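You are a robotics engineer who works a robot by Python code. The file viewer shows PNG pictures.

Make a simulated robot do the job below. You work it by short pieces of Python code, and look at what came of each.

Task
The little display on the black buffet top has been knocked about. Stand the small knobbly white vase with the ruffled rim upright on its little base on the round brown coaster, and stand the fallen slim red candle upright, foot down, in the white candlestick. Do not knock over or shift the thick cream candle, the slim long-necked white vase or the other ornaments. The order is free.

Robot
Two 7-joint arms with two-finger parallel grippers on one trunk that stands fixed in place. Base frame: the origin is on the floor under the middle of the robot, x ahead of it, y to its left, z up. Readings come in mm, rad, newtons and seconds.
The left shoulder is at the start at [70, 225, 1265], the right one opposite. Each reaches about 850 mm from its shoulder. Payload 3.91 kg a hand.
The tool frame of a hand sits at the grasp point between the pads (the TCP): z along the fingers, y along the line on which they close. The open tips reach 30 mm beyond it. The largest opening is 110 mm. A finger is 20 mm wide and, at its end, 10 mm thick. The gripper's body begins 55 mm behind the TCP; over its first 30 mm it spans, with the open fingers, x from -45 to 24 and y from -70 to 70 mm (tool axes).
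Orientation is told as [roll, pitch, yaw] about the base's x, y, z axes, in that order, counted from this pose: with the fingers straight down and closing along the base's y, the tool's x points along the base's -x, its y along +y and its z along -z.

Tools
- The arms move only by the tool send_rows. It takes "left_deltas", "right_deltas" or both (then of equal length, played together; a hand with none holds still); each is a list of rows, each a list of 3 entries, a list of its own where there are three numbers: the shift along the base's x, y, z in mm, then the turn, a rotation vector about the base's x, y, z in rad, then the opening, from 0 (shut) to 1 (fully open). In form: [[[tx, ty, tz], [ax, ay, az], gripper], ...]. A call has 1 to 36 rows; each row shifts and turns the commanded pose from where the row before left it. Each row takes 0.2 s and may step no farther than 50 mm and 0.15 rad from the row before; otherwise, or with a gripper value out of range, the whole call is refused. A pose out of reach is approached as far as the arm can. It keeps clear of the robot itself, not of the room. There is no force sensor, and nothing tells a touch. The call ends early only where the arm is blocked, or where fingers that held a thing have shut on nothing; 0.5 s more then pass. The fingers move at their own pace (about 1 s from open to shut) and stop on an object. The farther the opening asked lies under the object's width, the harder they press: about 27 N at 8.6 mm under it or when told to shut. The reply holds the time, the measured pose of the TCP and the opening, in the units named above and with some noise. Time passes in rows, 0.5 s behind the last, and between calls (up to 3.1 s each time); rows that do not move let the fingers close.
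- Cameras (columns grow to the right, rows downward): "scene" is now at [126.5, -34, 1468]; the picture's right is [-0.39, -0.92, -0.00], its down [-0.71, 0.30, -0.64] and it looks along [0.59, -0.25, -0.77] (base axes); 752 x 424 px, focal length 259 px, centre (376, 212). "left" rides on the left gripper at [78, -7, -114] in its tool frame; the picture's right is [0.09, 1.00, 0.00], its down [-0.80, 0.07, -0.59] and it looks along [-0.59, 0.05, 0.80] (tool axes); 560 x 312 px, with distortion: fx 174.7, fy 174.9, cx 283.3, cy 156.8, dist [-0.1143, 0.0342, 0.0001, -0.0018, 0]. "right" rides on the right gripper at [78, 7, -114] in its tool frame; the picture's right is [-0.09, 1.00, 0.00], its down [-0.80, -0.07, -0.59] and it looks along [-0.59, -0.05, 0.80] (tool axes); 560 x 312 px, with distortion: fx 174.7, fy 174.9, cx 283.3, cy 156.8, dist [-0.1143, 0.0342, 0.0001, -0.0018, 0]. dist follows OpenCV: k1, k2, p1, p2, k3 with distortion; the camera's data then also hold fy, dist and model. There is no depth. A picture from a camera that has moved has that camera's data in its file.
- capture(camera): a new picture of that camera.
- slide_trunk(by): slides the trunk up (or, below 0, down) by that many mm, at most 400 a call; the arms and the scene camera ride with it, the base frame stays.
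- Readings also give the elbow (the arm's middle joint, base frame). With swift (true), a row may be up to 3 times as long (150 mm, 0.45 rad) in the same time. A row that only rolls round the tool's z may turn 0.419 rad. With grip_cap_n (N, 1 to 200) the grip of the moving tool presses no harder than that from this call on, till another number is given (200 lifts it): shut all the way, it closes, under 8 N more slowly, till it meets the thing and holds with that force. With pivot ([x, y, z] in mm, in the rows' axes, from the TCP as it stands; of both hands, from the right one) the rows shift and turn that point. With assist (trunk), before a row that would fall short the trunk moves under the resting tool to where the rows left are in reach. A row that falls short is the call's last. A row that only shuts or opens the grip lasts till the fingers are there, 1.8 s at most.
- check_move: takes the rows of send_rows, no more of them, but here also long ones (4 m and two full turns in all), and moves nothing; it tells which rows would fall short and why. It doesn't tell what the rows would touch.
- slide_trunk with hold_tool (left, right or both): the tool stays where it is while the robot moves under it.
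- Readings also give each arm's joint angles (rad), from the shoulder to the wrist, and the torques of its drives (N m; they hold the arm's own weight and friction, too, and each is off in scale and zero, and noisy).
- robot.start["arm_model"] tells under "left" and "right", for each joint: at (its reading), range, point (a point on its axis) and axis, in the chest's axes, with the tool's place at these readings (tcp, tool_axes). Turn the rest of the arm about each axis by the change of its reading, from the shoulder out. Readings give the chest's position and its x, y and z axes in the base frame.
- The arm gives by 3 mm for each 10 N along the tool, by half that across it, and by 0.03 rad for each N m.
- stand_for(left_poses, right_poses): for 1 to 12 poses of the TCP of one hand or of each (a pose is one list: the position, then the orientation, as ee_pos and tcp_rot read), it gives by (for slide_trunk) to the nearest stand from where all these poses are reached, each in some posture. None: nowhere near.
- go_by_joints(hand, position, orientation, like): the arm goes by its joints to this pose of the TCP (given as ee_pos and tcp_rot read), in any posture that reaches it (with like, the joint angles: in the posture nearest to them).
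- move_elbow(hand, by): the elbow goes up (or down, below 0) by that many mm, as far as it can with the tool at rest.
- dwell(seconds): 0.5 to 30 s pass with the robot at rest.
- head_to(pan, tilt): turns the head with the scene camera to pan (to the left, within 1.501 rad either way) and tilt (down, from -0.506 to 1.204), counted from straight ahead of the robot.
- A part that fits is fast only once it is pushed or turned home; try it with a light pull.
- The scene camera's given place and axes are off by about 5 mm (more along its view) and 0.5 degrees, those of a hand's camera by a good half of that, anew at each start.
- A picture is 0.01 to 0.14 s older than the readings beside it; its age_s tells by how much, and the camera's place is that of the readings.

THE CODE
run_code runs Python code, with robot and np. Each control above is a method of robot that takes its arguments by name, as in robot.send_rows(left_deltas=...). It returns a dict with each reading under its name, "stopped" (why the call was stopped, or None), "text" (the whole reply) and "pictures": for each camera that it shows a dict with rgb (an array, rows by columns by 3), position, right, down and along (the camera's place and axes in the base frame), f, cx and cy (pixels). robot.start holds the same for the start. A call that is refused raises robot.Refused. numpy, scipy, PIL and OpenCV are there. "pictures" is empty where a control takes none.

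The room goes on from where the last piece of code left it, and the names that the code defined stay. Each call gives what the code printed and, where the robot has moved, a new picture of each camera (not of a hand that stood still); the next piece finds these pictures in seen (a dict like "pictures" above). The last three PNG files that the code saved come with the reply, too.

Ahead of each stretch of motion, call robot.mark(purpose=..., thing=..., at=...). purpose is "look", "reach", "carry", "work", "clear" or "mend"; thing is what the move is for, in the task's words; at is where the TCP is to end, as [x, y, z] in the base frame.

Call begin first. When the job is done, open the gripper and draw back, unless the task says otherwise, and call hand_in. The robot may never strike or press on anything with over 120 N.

Request:
begin()

```text
The code runs in /workdir/runs/start0.
clock: 0.0
left_ee_pos: [438.0, -75.4, 1367.9]
left_tcp_rot: [0.003, 0.001, 0.001]
left_finger_gap: 109.8
left_joint angles: [2.902, -0.201, -2.449, 1.276, -0.182, 1.553, -2.606]
left_joint torques: [10.91, 8.19, -0.19, -8.6, 0.04, -0.04, 0.08]
left_elbow: [155.0, 152.5, 1544.7]
right_ee_pos: [325.9, -428.5, 1280.1]
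right_tcp_rot: [0.002, -0.003, 0.0]
right_finger_gap: 110.2
right_joint angles: [0.267, 2.562, -0.066, 1.911, -1.463, 0.99, 1.791]
right_joint torques: [5.05, 7.35, 4.13, -5.73, 0.02, -0.06, 0.07]
right_elbow: [20.7, -389.8, 1511.4]
trunk travel left (down, up): [-760.0, 180.0]
chest position: [4.3, -1.7, 1263.8]
chest axes: [[1.0, 0.0, -0.0026], [0.0, 1.0, 0.002], [0.0026, -0.002, 1.0]]
head pan, tilt: [-0.403, 0.878]
at 0 s; pictures: scene, right, left
```

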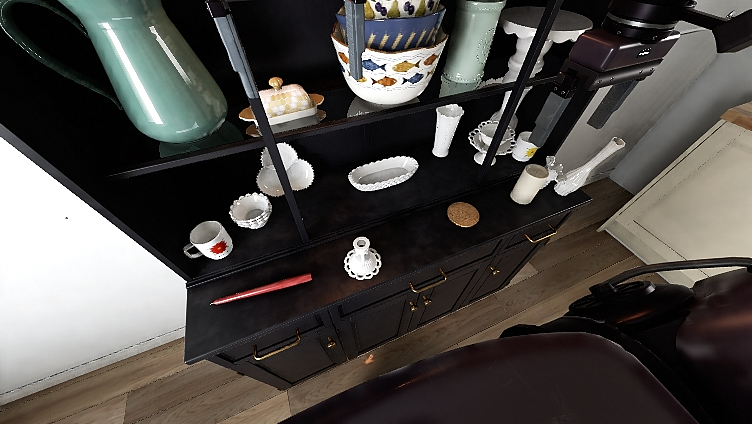

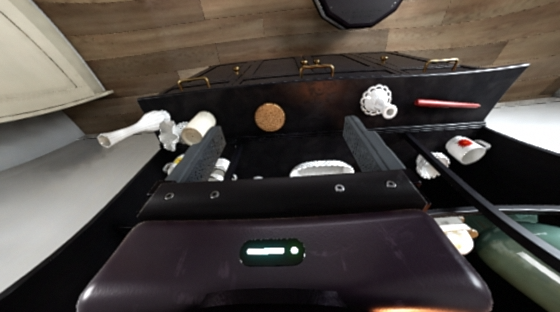

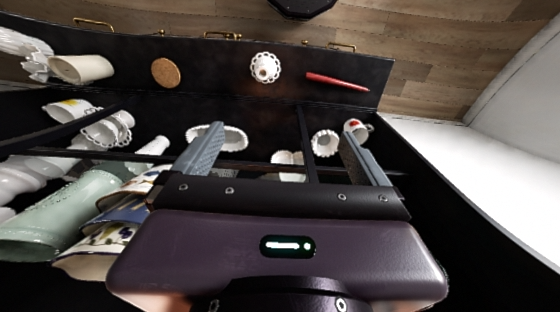

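```python
import cv2, json
from PIL import Image
st=robot.start
print(st.keys())
for k,p in st['pictures'].items():
    print(k,{a:(b if a!='rgb' else b.shape) for a,b in p.items()})
print(st['arm_model'])
def save(p,name,box=None,s=3):
    im=p['rgb']
    if box: im=im[box[1]:box[3],box[0]:box[2]]
    im=cv2.resize(im,None,fx=s,fy=s,interpolation=cv2.INTER_CUBIC)
    Image.fromarray(im).save(name)
P0=st['pictures']
save(P0['scene'],'a.png',s=2.5)
save(P0['right'],'b.png',s=3)
save(P0['left'],'c.png',s=3)
```

```text
dict_keys(['stopped', 'text', 'clock', 'left_ee_pos', 'left_tcp_rot', 'left_finger_gap', 'left_joint angles', 'left_joint torques', 'left_elbow', 'right_ee_pos', 'right_tcp_rot', 'right_finger_gap', 'right_joint angles', 'right_joint torques', 'right_elbow', 'trunk travel left (down, up)', 'chest position', 'chest axes', 'head pan, tilt', 'pictures', 'arm_model'])
scene {'position': array([ 126.5,  -34. , 1468. ]), 'right': array([-3.928e-01, -9.196e-01, -8.000e-04]), 'down': array([-0.7094,  0.3036, -0.636 ]), 'along': array([ 0.5852, -0.2492, -0.7716]), 'f': 259.3, 'cx': 376.0, 'cy': 212.0, 'age_s': 0.036, 'rgb': (424, 752, 3)}
right {'position': array([ 247.9, -421.9, 1392.8]), 'right': array([8.740e-02, 9.961e-01, 7.000e-04]), 'down': array([ 0.7993, -0.0704,  0.5968]), 'along': array([ 0.5946, -0.0516, -0.8024]), 'f': 174.7, 'cx': 283.3, 'cy': 156.8, 'fy': 174.9, 'dist': array([-1.143e-01,  3.420e-02,  1.000e-04, -1.800e-03,  0.000e+00]), 'model': 'radial', 'age_s': 0.046, 'rgb': (312, 560, 3)}
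left {'position': array([ 359.8,  -84.1, 1480.4]), 'right': array([-0.0895,  0.996 ,  0.0031]), 'down': array([0.8022, 0.0702, 0.5929]), 'along': array([ 0.5904,  0.0556, -0.8052]), 'f': 174.7, 'cx': 283.3, 'cy': 156.8, 'fy': 174.9, 'dist': array([-1.143e-01,  3.420e-02,  1.000e-04, -1.800e-03,  0.000e+00]), 'model': 'radial', 'age_s': 0.043, 'rgb': (312, 560, 3)}
{'left': {'at': [2.90196, -0.20054, -2.44852, 1.27549, -0.18082, 1.55369, -2.60543], 'range': [[-1.15192, 2.96706], [-0.40143, 2.56563], [-2.56563, 2.56563], [0.03491, 2.51327], [-1.46608, 1.46608], [-2.00713, 2.00713], [-3.00197, 3.00197]], 'point': [[66.7, 157.6, 0.0], [66.7, 227.6, -0.1], [87.4, 209.8, 85.7], [150.1, 155.9, 279.7], [365.1, -31.5, 296.2], [429.6, -69.8, 295.2], [429.8, -69.9, 240.2]], 'axis': [[0.0, -1.0, 0.002], [-0.972, 0.0005, 0.2348], [-0.2301, 0.1972, -0.953], [0.6571, 0.7538, -0.0027], [-0.0112, 0.0062, -0.9999], [0.5107, 0.8597, -0.0004], [-0.0036, 0.0025, 1.0]], 'slides': [False, False, False, False, False, False, False], 'tcp': [430.3, -70.3, 105.2], 'tool_axes': [[-1.0, -0.0002, -0.0036], [-0.0002, 1.0, -0.0025], [0.0036, -0.0025, -1.0]]}, 'right': {'at': [0.26651, 2.56145, -0.0672, 1.91026, -1.46311, 0.98943, 1.79071], 'range': [[-1.15192, 2.96706], [-0.40143, 2.56563], [-2.56563, 2.56563], [0.03491, 2.51327], [-1.46608, 1.46608], [-2.00713, 2.00713], [-3.00197, 3.00197]], 'point': [[66.7, -152.4, 0.7], [66.7, -222.4, 0.8], [46.7, -271.6, 73.5], [19.4, -387.5, 247.6], [303.9, -361.3, 249.6], [317.9, -422.5, 208.6], [318.3, -422.7, 153.6]], 'axis': [[0.0, -1.0, 0.002], [-0.964, -0.0005, -0.2659], [-0.2224, -0.5465, 0.8074], [-0.0807, 0.8356, 0.5434], [0.1138, -0.5338, 0.8379], [0.9758, 0.2185, 0.0066], [0.0073, -0.0025, -1.0]], 'slides': [False, False, False, False, False, False, False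], 'tcp': [319.3, -423.0, 18.6], 'tool_axes': [[-1.0, -0.0003, -0.0073], [-0.0003, 1.0, -0.0025], [0.0073, -0.0025, -1.0]]}}
at 0 s; pictures: a.png, b.png, c.png
```

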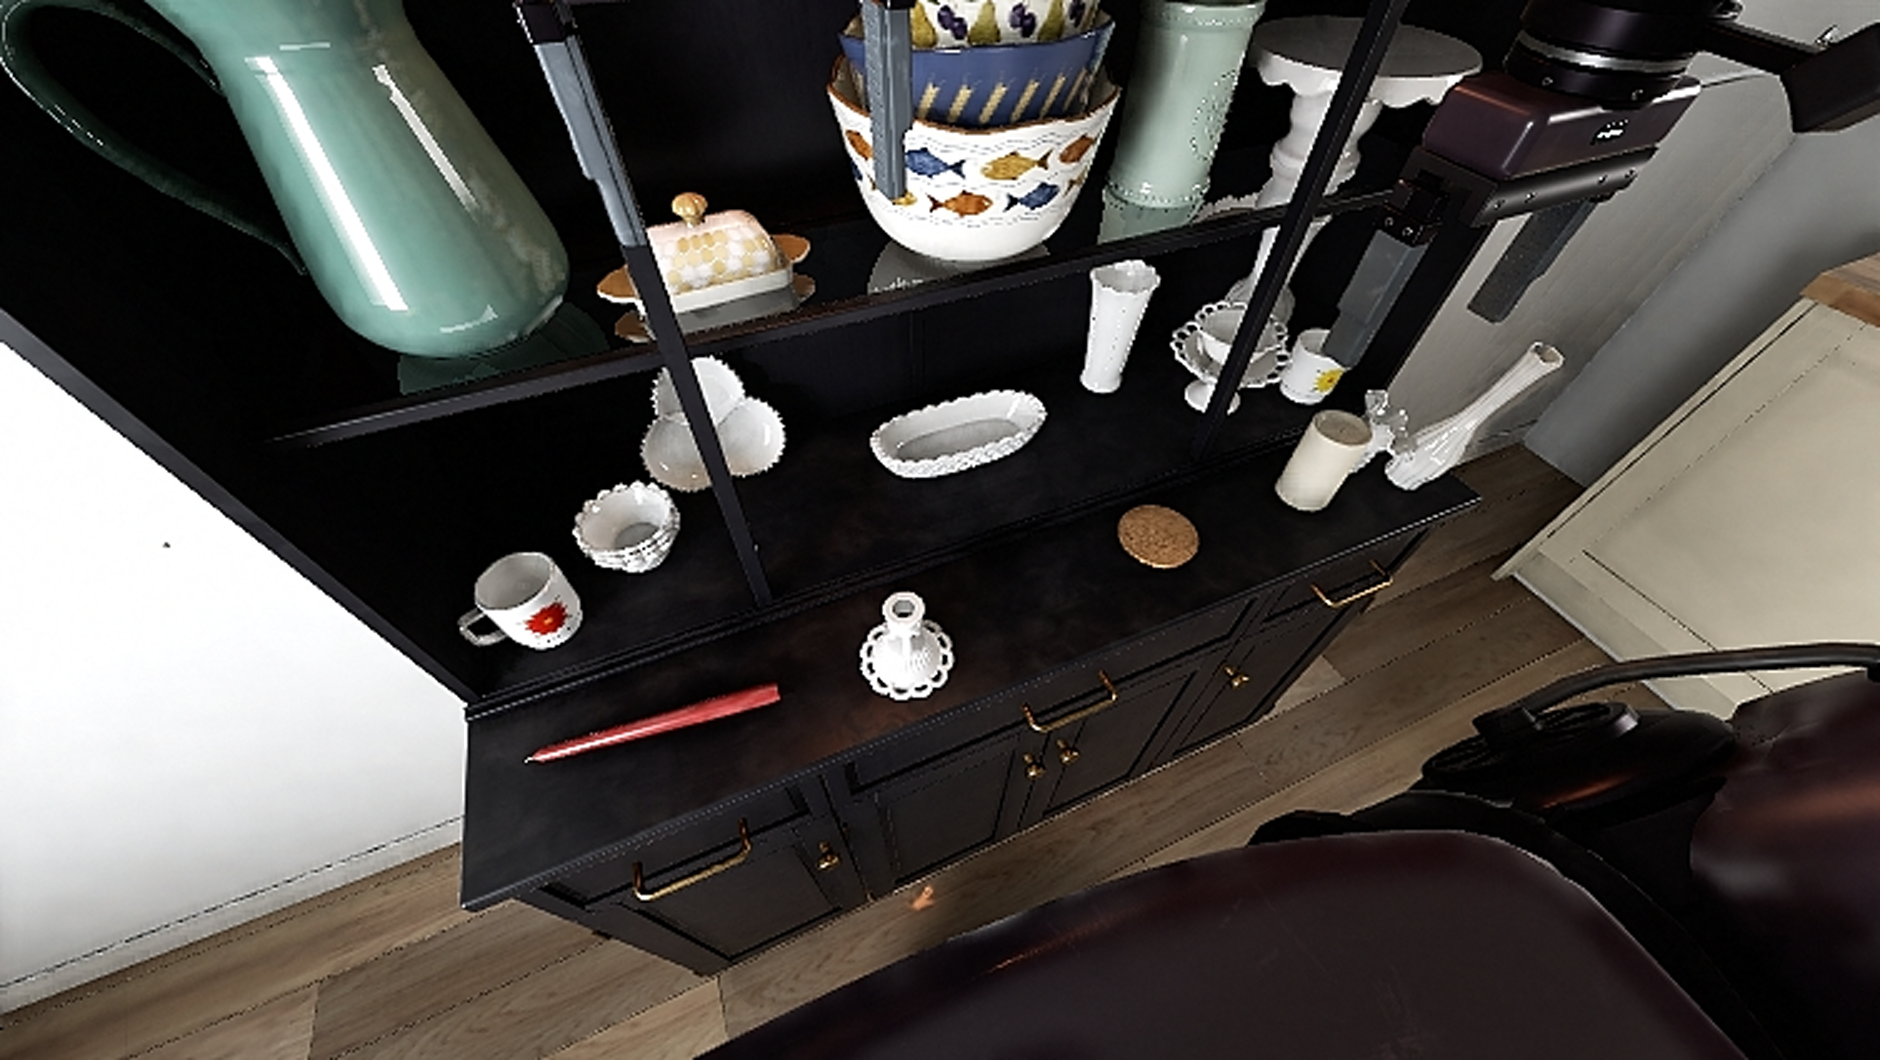

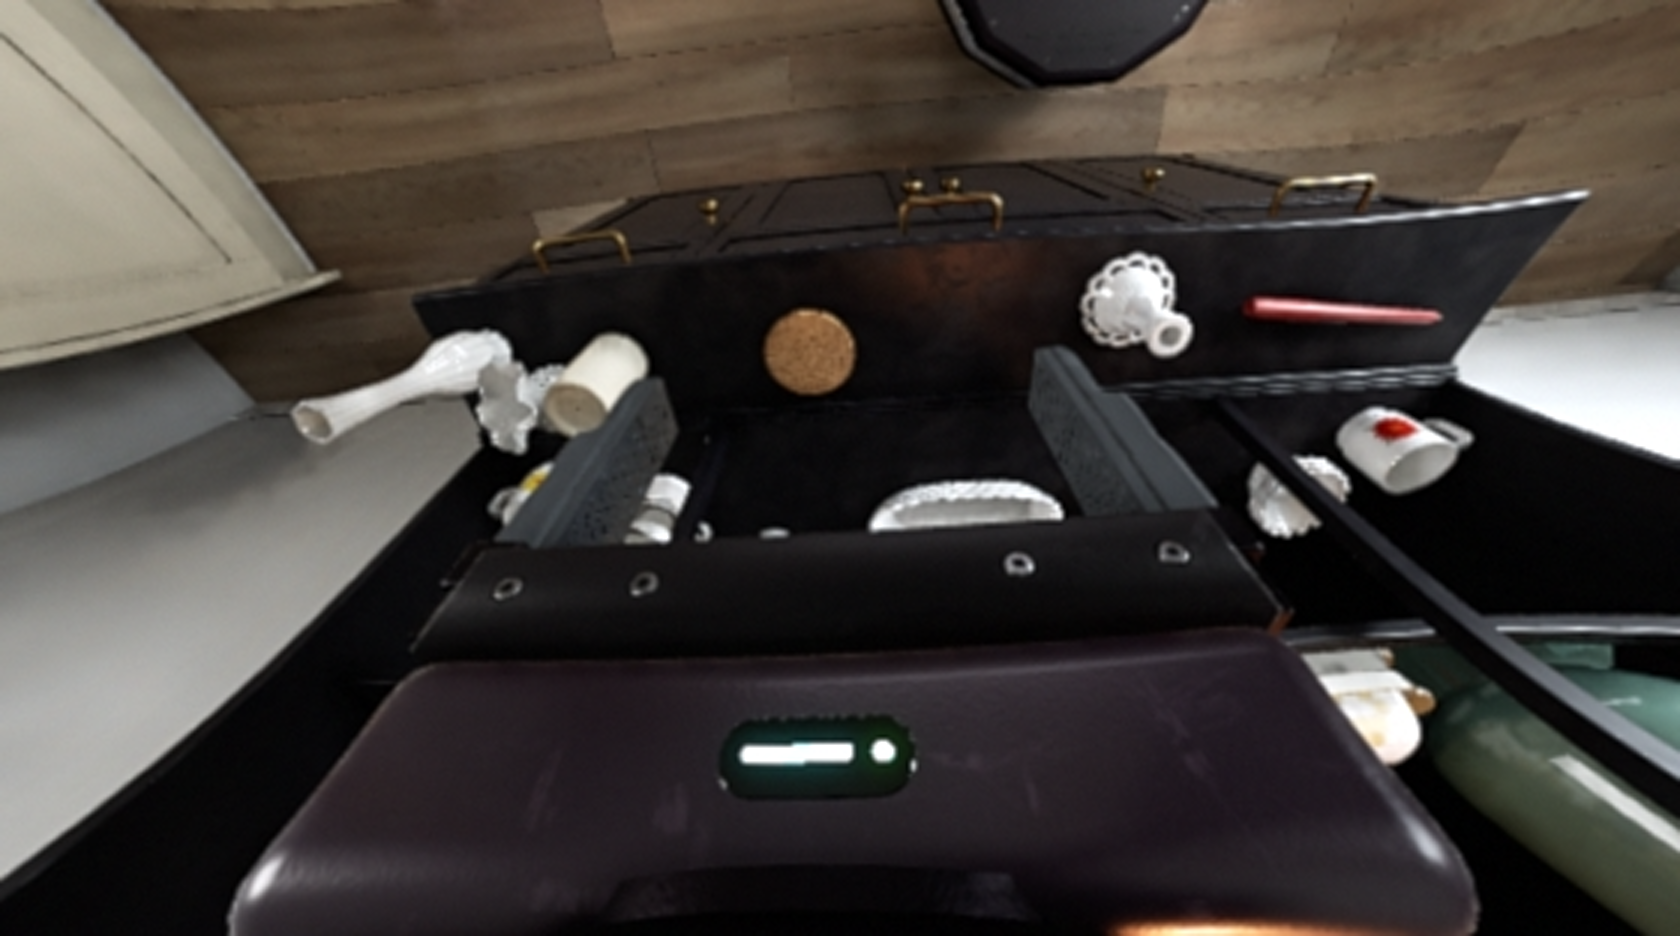

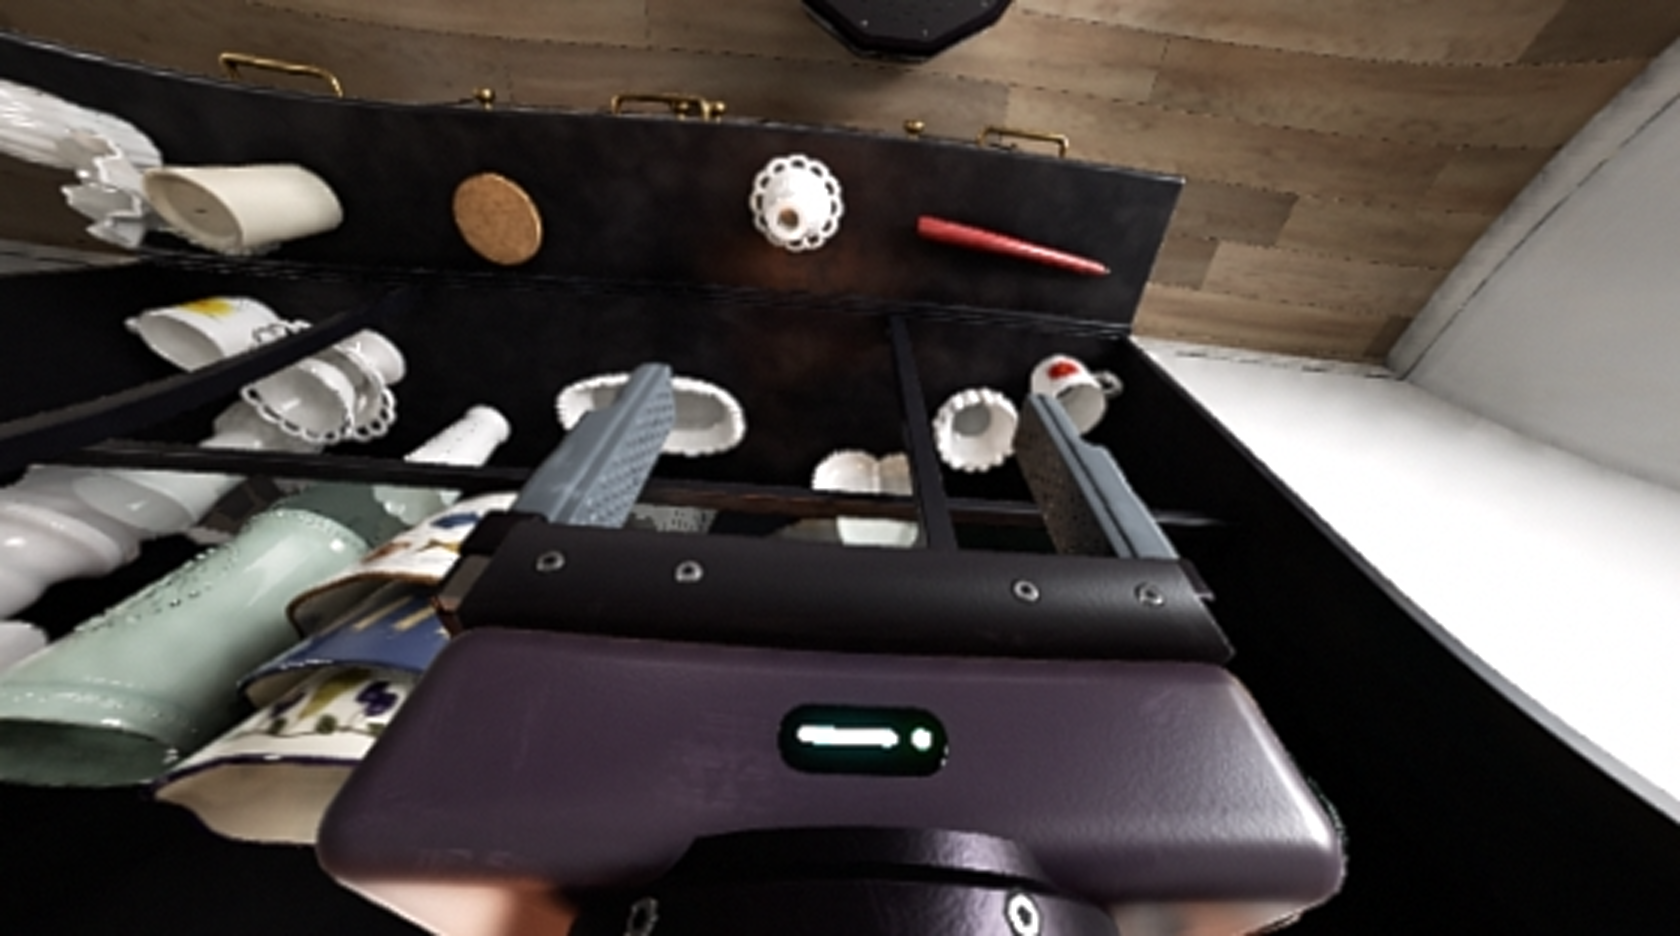

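```python
from scipy.spatial.transform import Rotation as Rot
from scipy.optimize import least_squares
np.set_printoptions(precision=3,suppress=True,linewidth=160)
def ray(p,u,v):
    if 'dist' in p:
        K=np.array([[p['f'],0,p['cx']],[0,p['fy'],p['cy']],[0,0,1]])
        xy=cv2.undistortPointsIter(np.array([[[u,v]]],float),K,np.array(p['dist']),None,None,(3,100,1e-9))[0,0]
    else: xy=[(u-p['cx'])/p['f'],(v-p['cy'])/p['f']]
    d=xy[0]*np.array(p['right'])+xy[1]*np.array(p['down'])+np.array(p['along'])
    return np.array(p['position'],float),d/np.linalg.norm(d)
def proj(p,X):
    X=np.atleast_2d(np.array(X,float))-p['position']
    z=X@p['along'];x=X@p['right']/z;y=X@p['down']/z
    if 'dist' in p:
        k1,k2,p1,p2,k3=p['dist'];r2=x*x+y*y;s=1+k1*r2+k2*r2*r2
        x,y=x*s+2*p1*x*y+p2*(r2+2*x*x),y*s+p1*(r2+2*y*y)+2*p2*x*y
    return np.stack([p['cx']+p['f']*x,p['cy']+p.get('fy',p['f'])*y],1)
def onz(p,u,v,z):
    o,d=ray(p,u,v);return o+d*(z-o[2])/d[2]
def tri(*obs):
    A=np.zeros((3,3));b=np.zeros(3);R=[]
    for p,u,v in obs:
        o,d=ray(p,u,v);M=np.eye(3)-np.outer(d,d);A+=M;b+=M@o;R.append((o,M))
    X=np.linalg.solve(A,b)
    return X,[round(float(np.linalg.norm(M@(X-o))),1) for o,M in R]
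def crop(p,name,box,s=8,gam=1.0,grid=10):
    im=p['rgb'][box[1]:box[3],box[0]:box[2]]
    im=(255*(im/255.)**gam).astype(np.uint8)
    im=cv2.resize(im,None,fx=s,fy=s,interpolation=cv2.INTER_CUBIC).copy()
    if grid:
        for u in range(-(-box[0]//grid)*grid,box[2],grid):
            x=int((u-box[0]+.5)*s);cv2.line(im,(x,0),(x,8),(0,255,0),1);cv2.putText(im,str(u),(x-12,20),0,0.4,(0,255,0),1)
        for v in range(-(-box[1]//grid)*grid,box[3],grid):
            y=int((v-box[1]+.5)*s);cv2.line(im,(0,y),(8,y),(0,255,0),1);cv2.putText(im,str(v),(10,y+4),0,0.4,(0,255,0),1)
    if name: Image.fromarray(im).save(name)
    return im
S,Rr,L=P0['scene'],P0['right'],P0['left']
def o3(s=None,r=None,l=None):
    o=[]
    if s:o.append((S,s[0]/2.5-.5,s[1]/2.5-.5))
    if r:o.append((Rr,r[0]/3-.5,r[1]/3-.5))
    if l:o.append((L,l[0]/3-.5,l[1]/3-.5))
    return tri(*o)
print('coaster',o3((1157,536),(810,351),(498,218)))
print('socket',o3((904,607),(1170,335),(788,218)))
print('stick base',o3((906,658),(1128,300),(797,202)))
print('cand foot',o3((778,693),(1247,308),(920,227)))
print('cand tip',o3((530,759),(1441,317),(1106,270)))
print('corner FL',o3((463,908),(1589,192),(1184,178)))
print('corner BL',o3((468,712),(1455,372),(1130,330)))
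print('corner FR',o3((1481,499),(413,298)))
print('cream top',o3((1341,427),(575,408),(196,210)))
print('slim top',o3((1547,354),(313,422)))
print('knob top',o3((1390,420),(505,405),(100,190)))
print('mullion L',o3((763,603),(1222,402),(897,318)))
crop(S,'a.png',(490,120,640,220),10,0.7)
crop(Rr,'b.png',(90,95,230,175),10,0.7)
crop(L,'c.png',(0,10,130,110),10,0.7)
```

```text
coaster (array([ 496.663, -492.231,  824.865]), [1.8, 5.6, 4.1])
socket (array([ 456.753, -134.692,  934.5  ]), [1.0, 4.1, 3.4])
stick base (array([ 456.403, -132.987,  835.555]), [0.4, 4.3, 4.1])
cand foot (array([469.073,   6.98 , 842.049]), [2.1, 3.4, 4.1])
cand tip (array([490.62 , 239.867, 850.554]), [0.7, 2.9, 3.5])
corner FL (array([380.424, 299.116, 842.306]), [0.8, 3.3, 3.2])
corner BL (array([559.061, 291.994, 859.367]), [0.7, 2.0, 1.8])
corner FR (array([ 382.874, -948.636,  811.656]), [4.1, 4.1])
cream top (array([ 492.07 , -734.064,  926.436]), [3.9, 6.1, 3.2])
slim top (array([ 425.43 , -909.618, 1028.648]), [3.7, 3.7])
knob top (array([ 490.707, -827.517,  906.73 ]), [3.7, 6.8, 3.6])
mullion L (array([570.841,  -6.464, 867.791]), [5.0, 2.7, 4.1])
at 0 s; pictures: a.png, b.png, c.png
```

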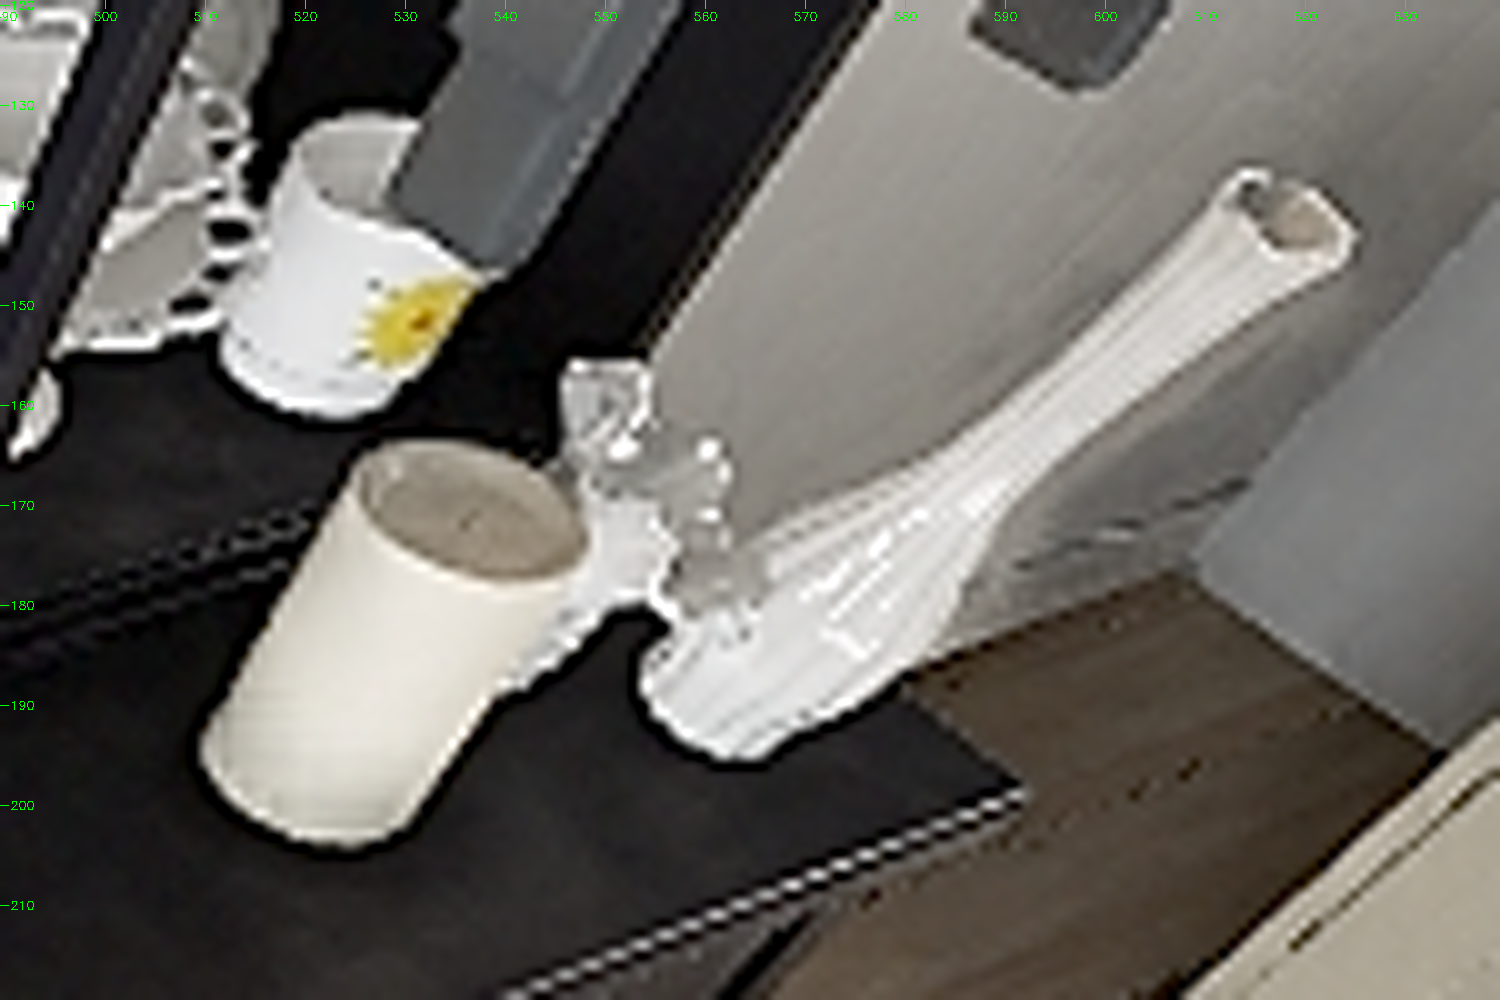

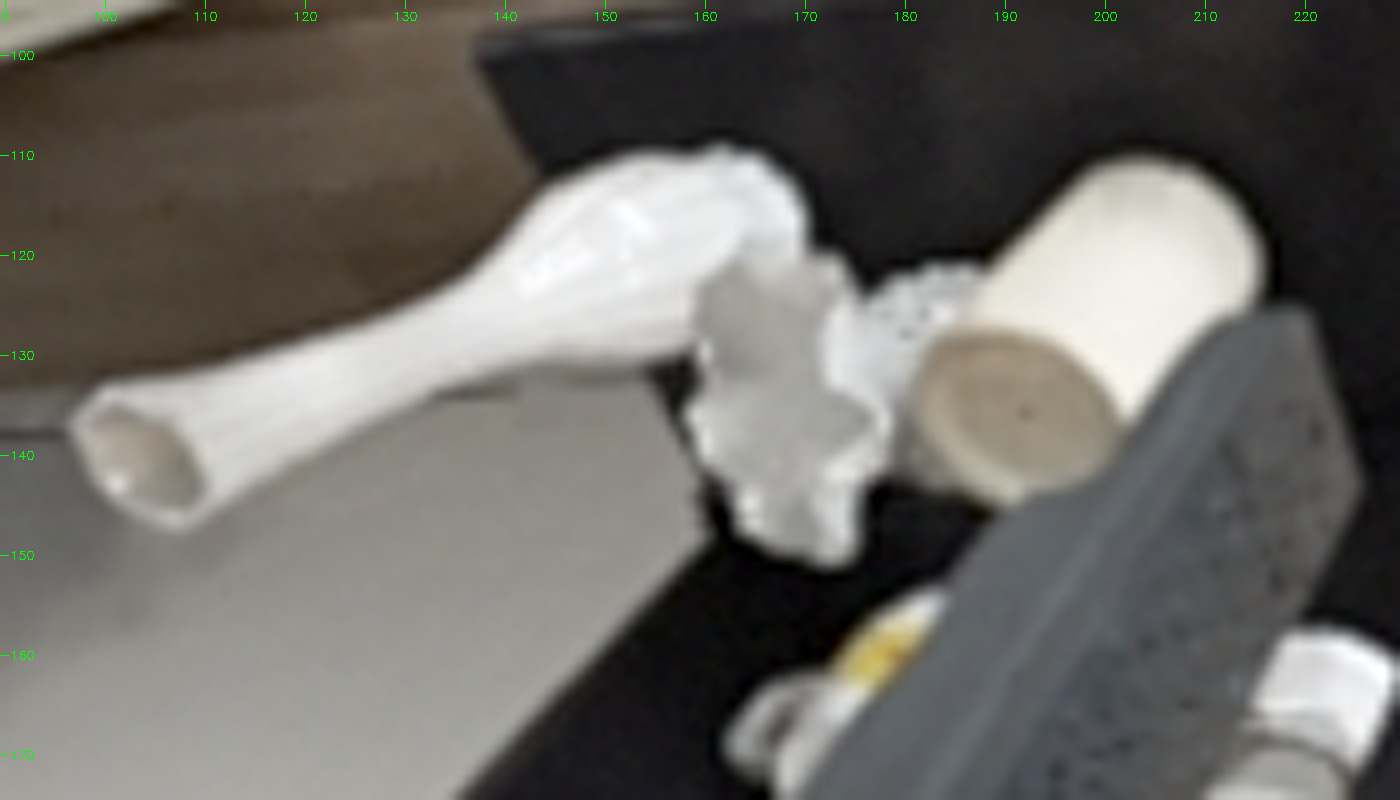

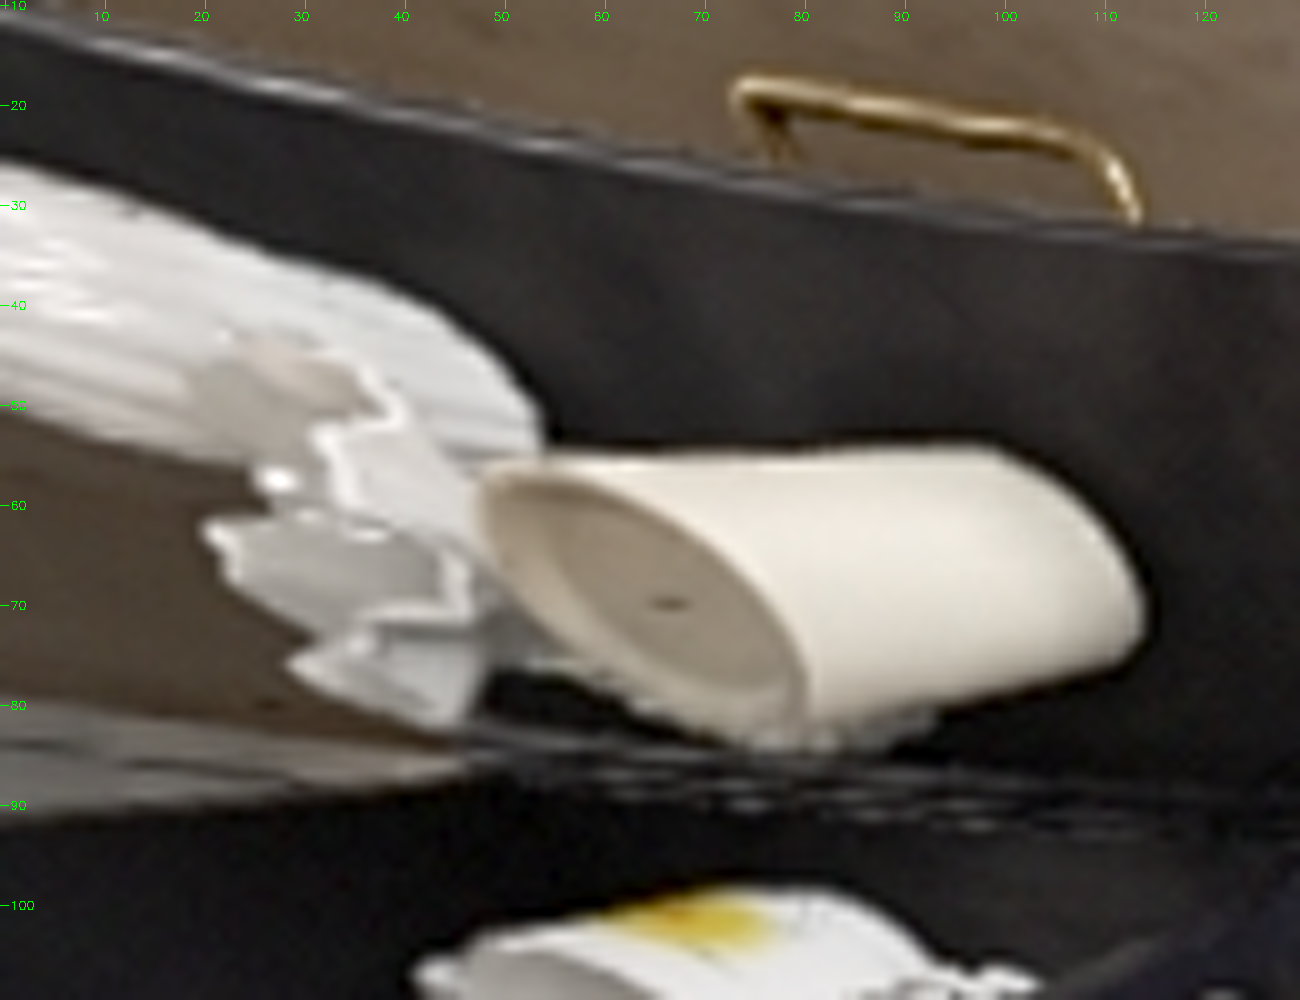

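```python
def avgcap(cam,n=6):
    ps=[robot.capture(camera=cam)['pictures'][cam] for i in range(n)]
    p=dict(ps[-1]);p['rgb']=np.mean([q['rgb'] for q in ps],0).round().astype(np.uint8)
    for k in ['position','right','down','along']: p[k]=np.mean([q[k] for q in ps],0)
    return p
r=robot.capture(camera='scene');print(r['text'])
crop(S,'a.png',(180,215,400,320),8,0.7)
crop(Rr,'b.png',(345,55,540,140),8,0.7)
crop(L,'c.png',(235,35,405,120),9,0.7)
```

```text
taken
at 0 s; pictures: a.png, b.png, c.png
```

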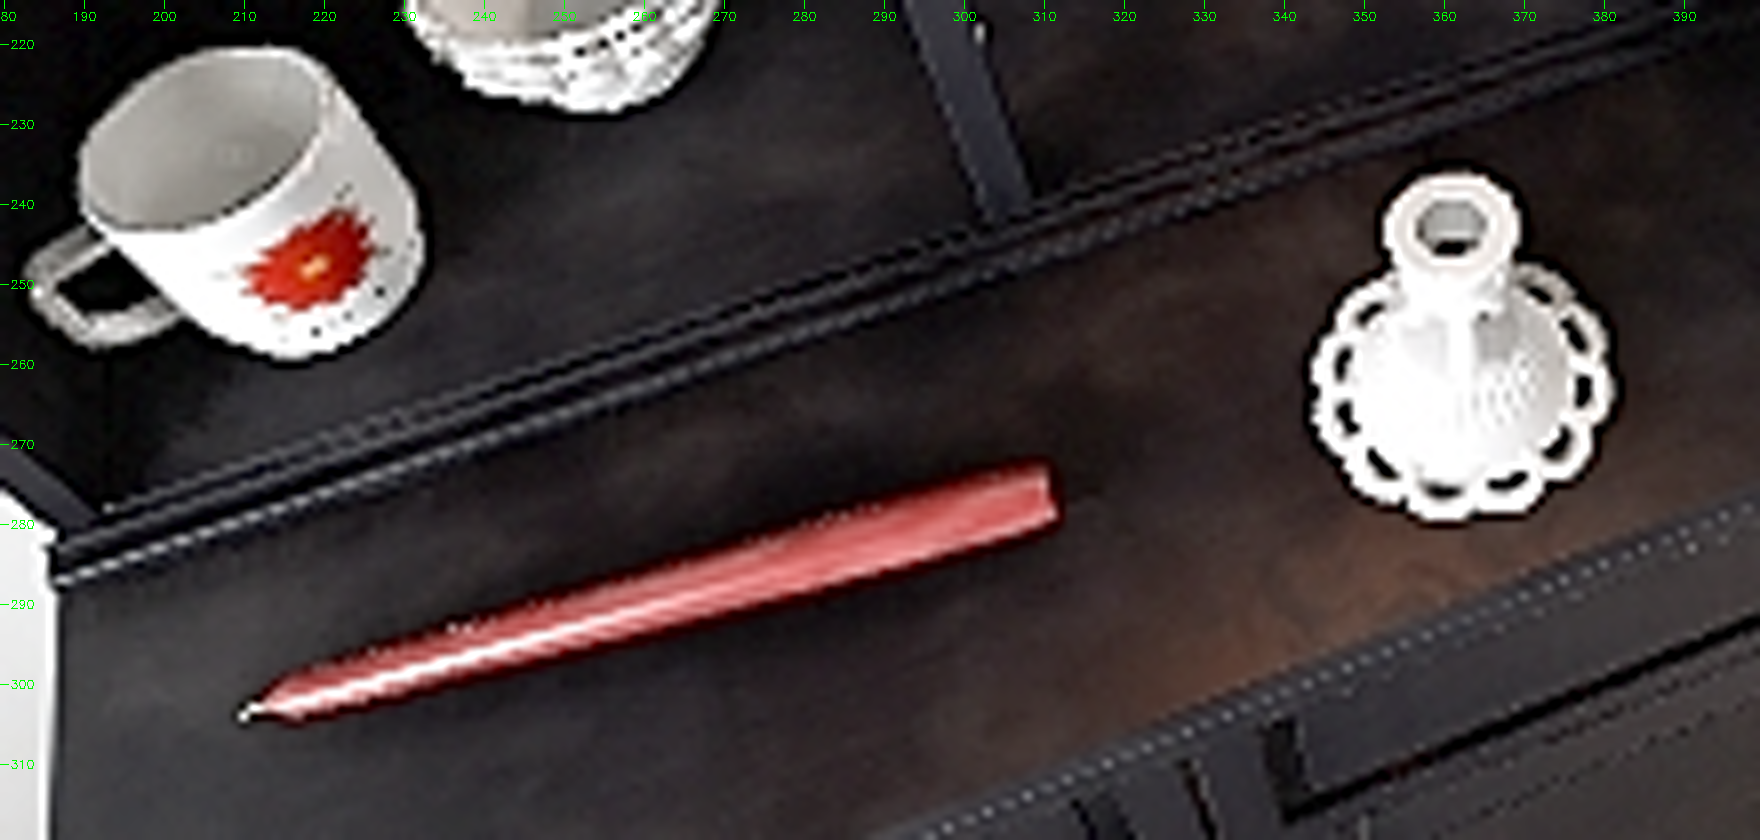

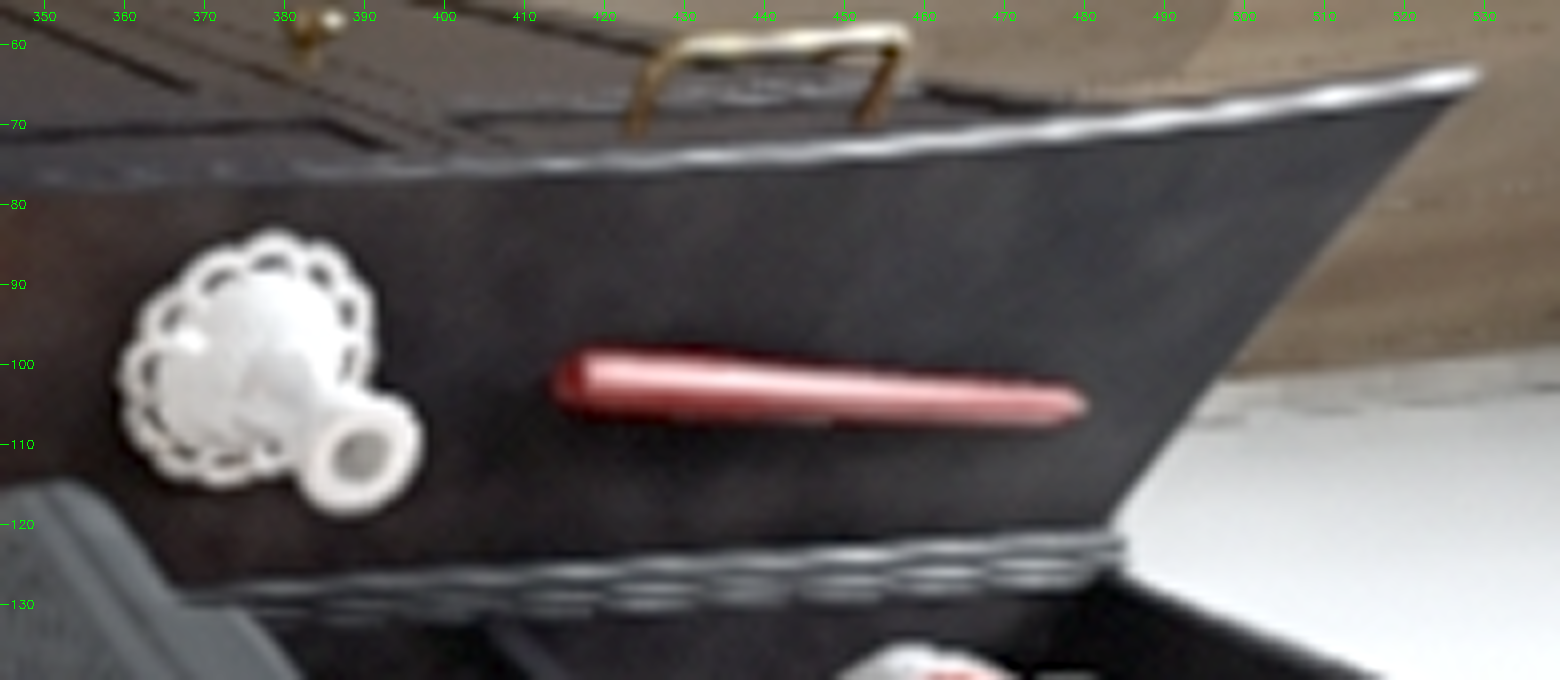

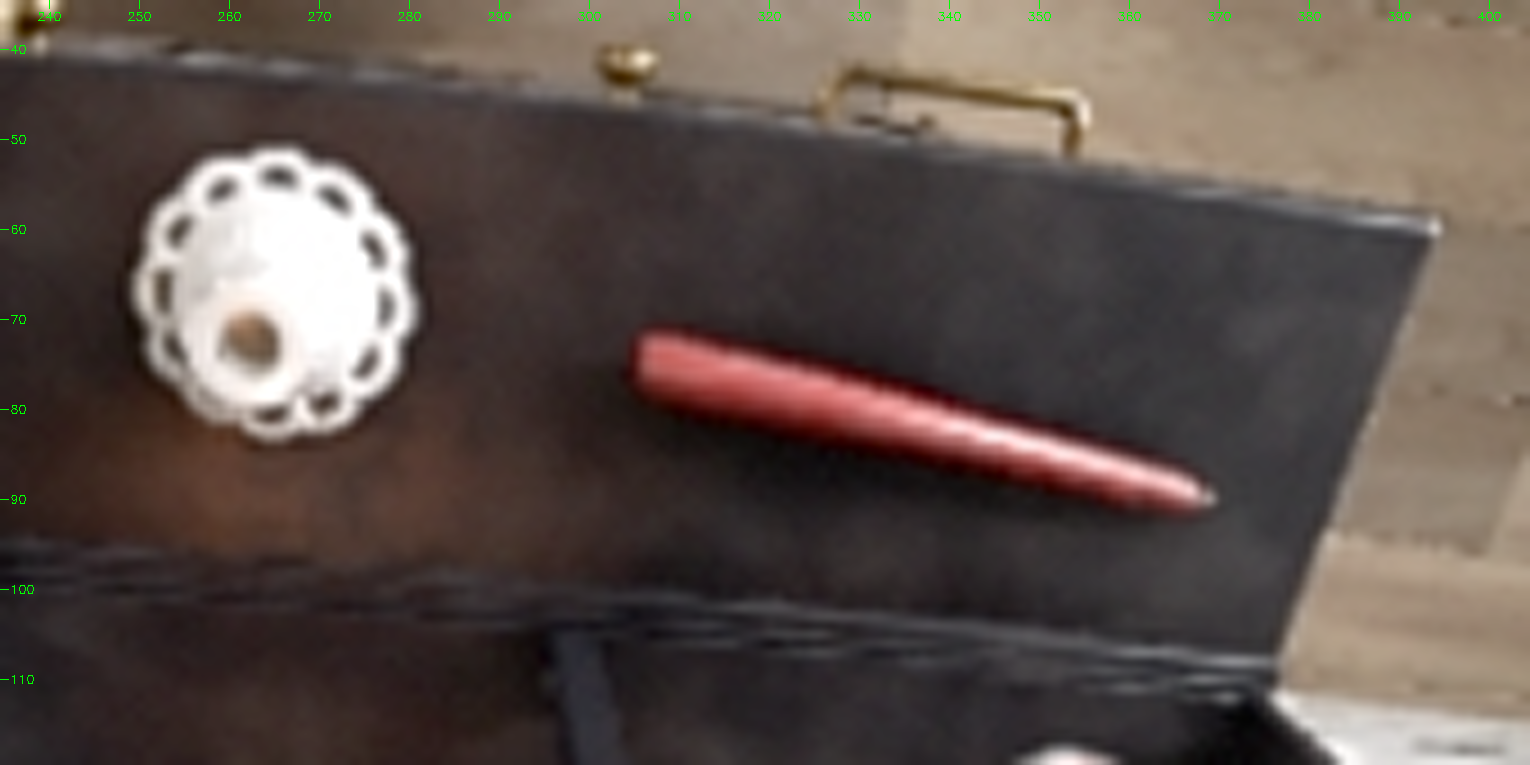

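```python
PIC={'S0':('scene',S),'R0':('right',Rr),'L0':('left',L)}
def cp(box,s,x,y): return (box[0]+x/s-.5,box[1]+y/s-.5)
OBS=[]
def ob(name,pic,uv,sig=0.5): OBS.append((name,pic,np.array(uv,float),sig))
bs,br,bl=(180,215),(345,55),(235,35)
ob('socket','S0',cp(bs,8,1451,227));ob('socket','R0',cp(br,8,361,455));ob('socket','L0',cp(bl,9,251,342))
ob('sbase','S0',cp(bs,8,1462,388),.8);ob('sbase','R0',cp(br,8,249,361),.8);ob('sbase','L0',cp(bl,9,275,295),.8)
ob('foot','S0',cp(bs,8,1053,491));ob('foot','R0',cp(br,8,570,380));ob('foot','L0',cp(bl,9,634,362))
ob('tip','S0',cp(bs,8,256,709),.8);ob('tip','R0',cp(br,8,1084,404),.8);ob('tip','L0',cp(bl,9,1206,497),.8)
ob('FL','S0',cp((0,0),2.5,462,908),.8);ob('FL','R0',cp(br,8,1482,73),.8);ob('FL','L0',cp(bl,9,1440,225),.8)
ob('BL','S0',cp(bs,8,55,582),.8);ob('BL','R0',cp(br,8,1112,537),1.2);ob('BL','L0',cp(bl,9,1277,663),.8)
bs,br,bl=(490,120),(90,95),(0,10)
ob('FR','S0',cp(bs,10,1027,795));ob('FR','R0',cp(br,10,475,40),.8)
ob('wick','S0',cp(bs,10,467,520));ob('wick','R0',cp(br,10,1026,413));ob('wick','L0',cp(bl,10,670,603))
ob('slimtop','S0',cp(bs,10,1290,218),.8);ob('slimtop','R0',cp(br,10,140,457),.8)
def blob(p,box,fn):
    im=p['rgb'][box[1]:box[3],box[0]:box[2]].astype(np.float32)
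    im=cv2.resize(im,None,fx=8,fy=8,interpolation=cv2.INTER_CUBIC)
    m=fn(im).astype(np.uint8)
    c=max(cv2.findContours(m,cv2.RETR_EXTERNAL,cv2.CHAIN_APPROX_NONE)[0],key=cv2.contourArea)[:,0]
    return (c+.5)/8-.5+box[:2]
def circ(P):
    A=np.c_[2*P[:,:2],np.ones(len(P))];s=np.linalg.lstsq(A,(P[:,:2]**2).sum(1),rcond=None)[0]
    return s[:2],np.sqrt(s[2]+s[0]**2+s[1]**2)
for k,box in [('S0',(440,195,490,235)),('R0',(248,96,292,138)),('L0',(145,52,188,95))]:
    p=PIC[k][1];c=blob(p,box,lambda im:im[...,0]>95)
    P=np.array([onz(p,u,v,838) for u,v in c[::5]]);cc,rr=circ(P);print(k,cc,rr)
    ob('coaster',k,proj(p,[*cc,838])[0])
ob('knobL','S0',cp((0,0),2.5,828,860),.8);ob('knobL','R0',cp((0,0),3,1153,175),.8);ob('knobL','L0',cp((235,35),9,627,63),.8)
ob('knobR','S0',cp((0,0),2.5,1238,679),.8);ob('knobR','R0',cp((0,0),3,709,206),.8);ob('knobR','L0',cp((0,0),3,484,95),.8)
ob('flower','S0',cp((180,215),8,314,265));ob('flower','R0',cp((0,0),3,1393,427),.8);ob('flower','L0',cp((0,0),3,1063,370),.8)
CAL={c:np.zeros(6) for c in ['scene','left','right']}
def corr(p,c):
    R=np.array([p['right'],p['down'],p['along']]).T
    U,_,V=np.linalg.svd(R);R=U@V
    q=dict(p);q['position']=p['position']+R@c[:3];R=R@Rot.from_rotvec(c[3:]).as_matrix()
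    q['right'],q['down'],q['along']=R.T;return q
CONS=[lambda X:(X['FL'][2]-X['FR'][2])/1,lambda X:(X['coaster'][2]-X['FL'][2]-4)/1.5,lambda X:(X['foot'][2]-X['FL'][2]-12)/1.5,
 lambda X:(X['tip'][2]-X['FL'][2]-7)/2,lambda X:(X['sbase'][2]-X['FL'][2]-5)/3,lambda X:(X['sbase'][0]-X['socket'][0]),lambda X:(X['sbase'][1]-X['socket'][1]),lambda X:X['knobL'][2]-X['knobR'][2]]
PC={}
def BA(verbose=True):
    global X3
    names=sorted({o[0] for o in OBS});cams=list(CAL);pics=list(PIC)
    X0=[tri(*[(PIC[o[1]][1],*o[2]) for o in OBS if o[0]==n])[0] for n in names]
    sc=np.array([1,1,1,1e-3,1e-3,1e-3]);n0=18+6*len(pics)
    def un(x):
        C={c:x[6*i:6*i+6]*sc for i,c in enumerate(cams)}
        D={k:x[18+6*i:24+6*i]*sc for i,k in enumerate(pics)}
        X={n:x[n0+3*i:n0+3*i+3] for i,n in enumerate(names)}
        return C,D,X,{k:corr(PIC[k][1],C[PIC[k][0]]+D[k]) for k in pics}
    def f(x):
        C,D,X,Q=un(x);r=[]
        for n,k,uv,s in OBS: r+=list((proj(Q[k],X[n])[0]-uv)/s)
        for c in cams: r+=list(C[c]/(np.array([3,3,5,.006,.006,.006])*(1 if c=='scene' else .6)))
        for k in pics: r+=list(D[k]/np.array([.5,.5,.5,.001,.001,.001]))
        r+=[g(X) for g in CONS]
        return np.array(r)
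    s=least_squares(f,np.r_[np.zeros(n0),np.ravel(X0)],loss='soft_l1',f_scale=2)
    C,D,X3,Q=un(s.x);CAL.update(C);PC.update(Q)
    sd=np.sqrt(np.diag(np.linalg.inv(s.jac.T@s.jac)))
    if verbose:
        print('cost',s.cost,len(s.fun),len(s.x))
        for c in cams: print(c,C[c][:3],C[c][3:]*1000)
        for i,n in enumerate(names): print(n,X3[n].round(1),sd[n0+3*i:n0+3*i+3].round(1),[(k,(proj(Q[k],X3[n])[0]-uv).round(1).tolist()) for m,k,uv,_ in OBS if m==n])
BA()
```

```text
S0 [ 490.043 -484.062] 48.74731356365577
R0 [ 487.824 -488.689] 49.5592439565597
L0 [ 500.024 -486.269] 49.948487206767126
cost 7.649329887312733 118 75
scene [-0.088 -0.596 -5.046] [ 0.703  1.362 -3.463]
left [ 0.066 -0.848 -2.594] [ 3.163 -2.598  3.551]
right [0.048 0.625 5.361] [-3.835 -0.613 -2.606]
BL [561.4 302.5 840.7] [5.4 7.3 9. ] [('S0', [0.2, 0.3]), ('R0', [0.5, 0.0]), ('L0', [-0.1, 0.6])]
FL [382.9 306.2 832.1] [3.3 6.2 6.9] [('S0', [-0.3, -0.1]), ('R0', [-0.1, -0.2]), ('L0', [-0.3, -0.1])]
FR [ 379.9 -930.5  832.1] [3.7 8.4 7. ] [('S0', [0.1, -0.0]), ('R0', [0.2, 0.0])]
coaster [ 493.6 -489.8  835.8] [3.6 3.5 6.9] [('S0', [-0.2, -0.2]), ('R0', [0.0, -0.0]), ('L0', [-0.2, -0.3])]
flower [603.5 198.  903. ] [5.1 5.3 7.1] [('S0', [-0.0, 0.1]), ('R0', [0.1, 0.2]), ('L0', [-0.3, -0.1])]
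foot [467.7   3.1 844.3] [3.4 3.2 6.9] [('S0', [0.1, -0.1]), ('R0', [-0.2, -0.1]), ('L0', [0.3, -0.0])]
knobL [373.3  19.6 539. ] [ 3.8  4.4 12.5] [('S0', [0.2, 0.1]), ('R0', [0.0, 0.1]), ('L0', [0.2, 0.2])]
knobR [ 372.1 -648.2  539. ] [ 4.   6.6 12.5] [('S0', [0.1, 0.2]), ('R0', [0.2, 0.5]), ('L0', [-0.1, -0.2])]
sbase [ 456.9 -135.4  835.7] [3.1 2.3 7. ] [('S0', [0.1, -0.7]), ('R0', [-0.1, 0.1]), ('L0', [0.1, -0.1])]
slimtop [ 418.3 -884.6 1047.3] [ 6.5 17.4 10.9] [('S0', [0.1, 0.1]), ('R0', [0.1, 0.2])]
socket [ 457.2 -135.6  932.5] [3.  2.1 5.5] [('S0', [0.0, 0.1]), ('R0', [0.2, -0.0]), ('L0', [-0.0, -0.0])]
tip [494.2 246.  839.7] [4.  5.8 7.2] [('S0', [-0.2, 0.1]), ('R0', [-0.5, -0.1]), ('L0', [0.1, 0.1])]
wick [ 484.3 -719.6  940.9] [3.9 6.4 6.8] [('S0', [-0.0, 0.0]), ('R0', [-0.0, 0.0]), ('L0', [-0.0, -0.0])]
at 0 s; pictures: none, as the robot has not moved
```

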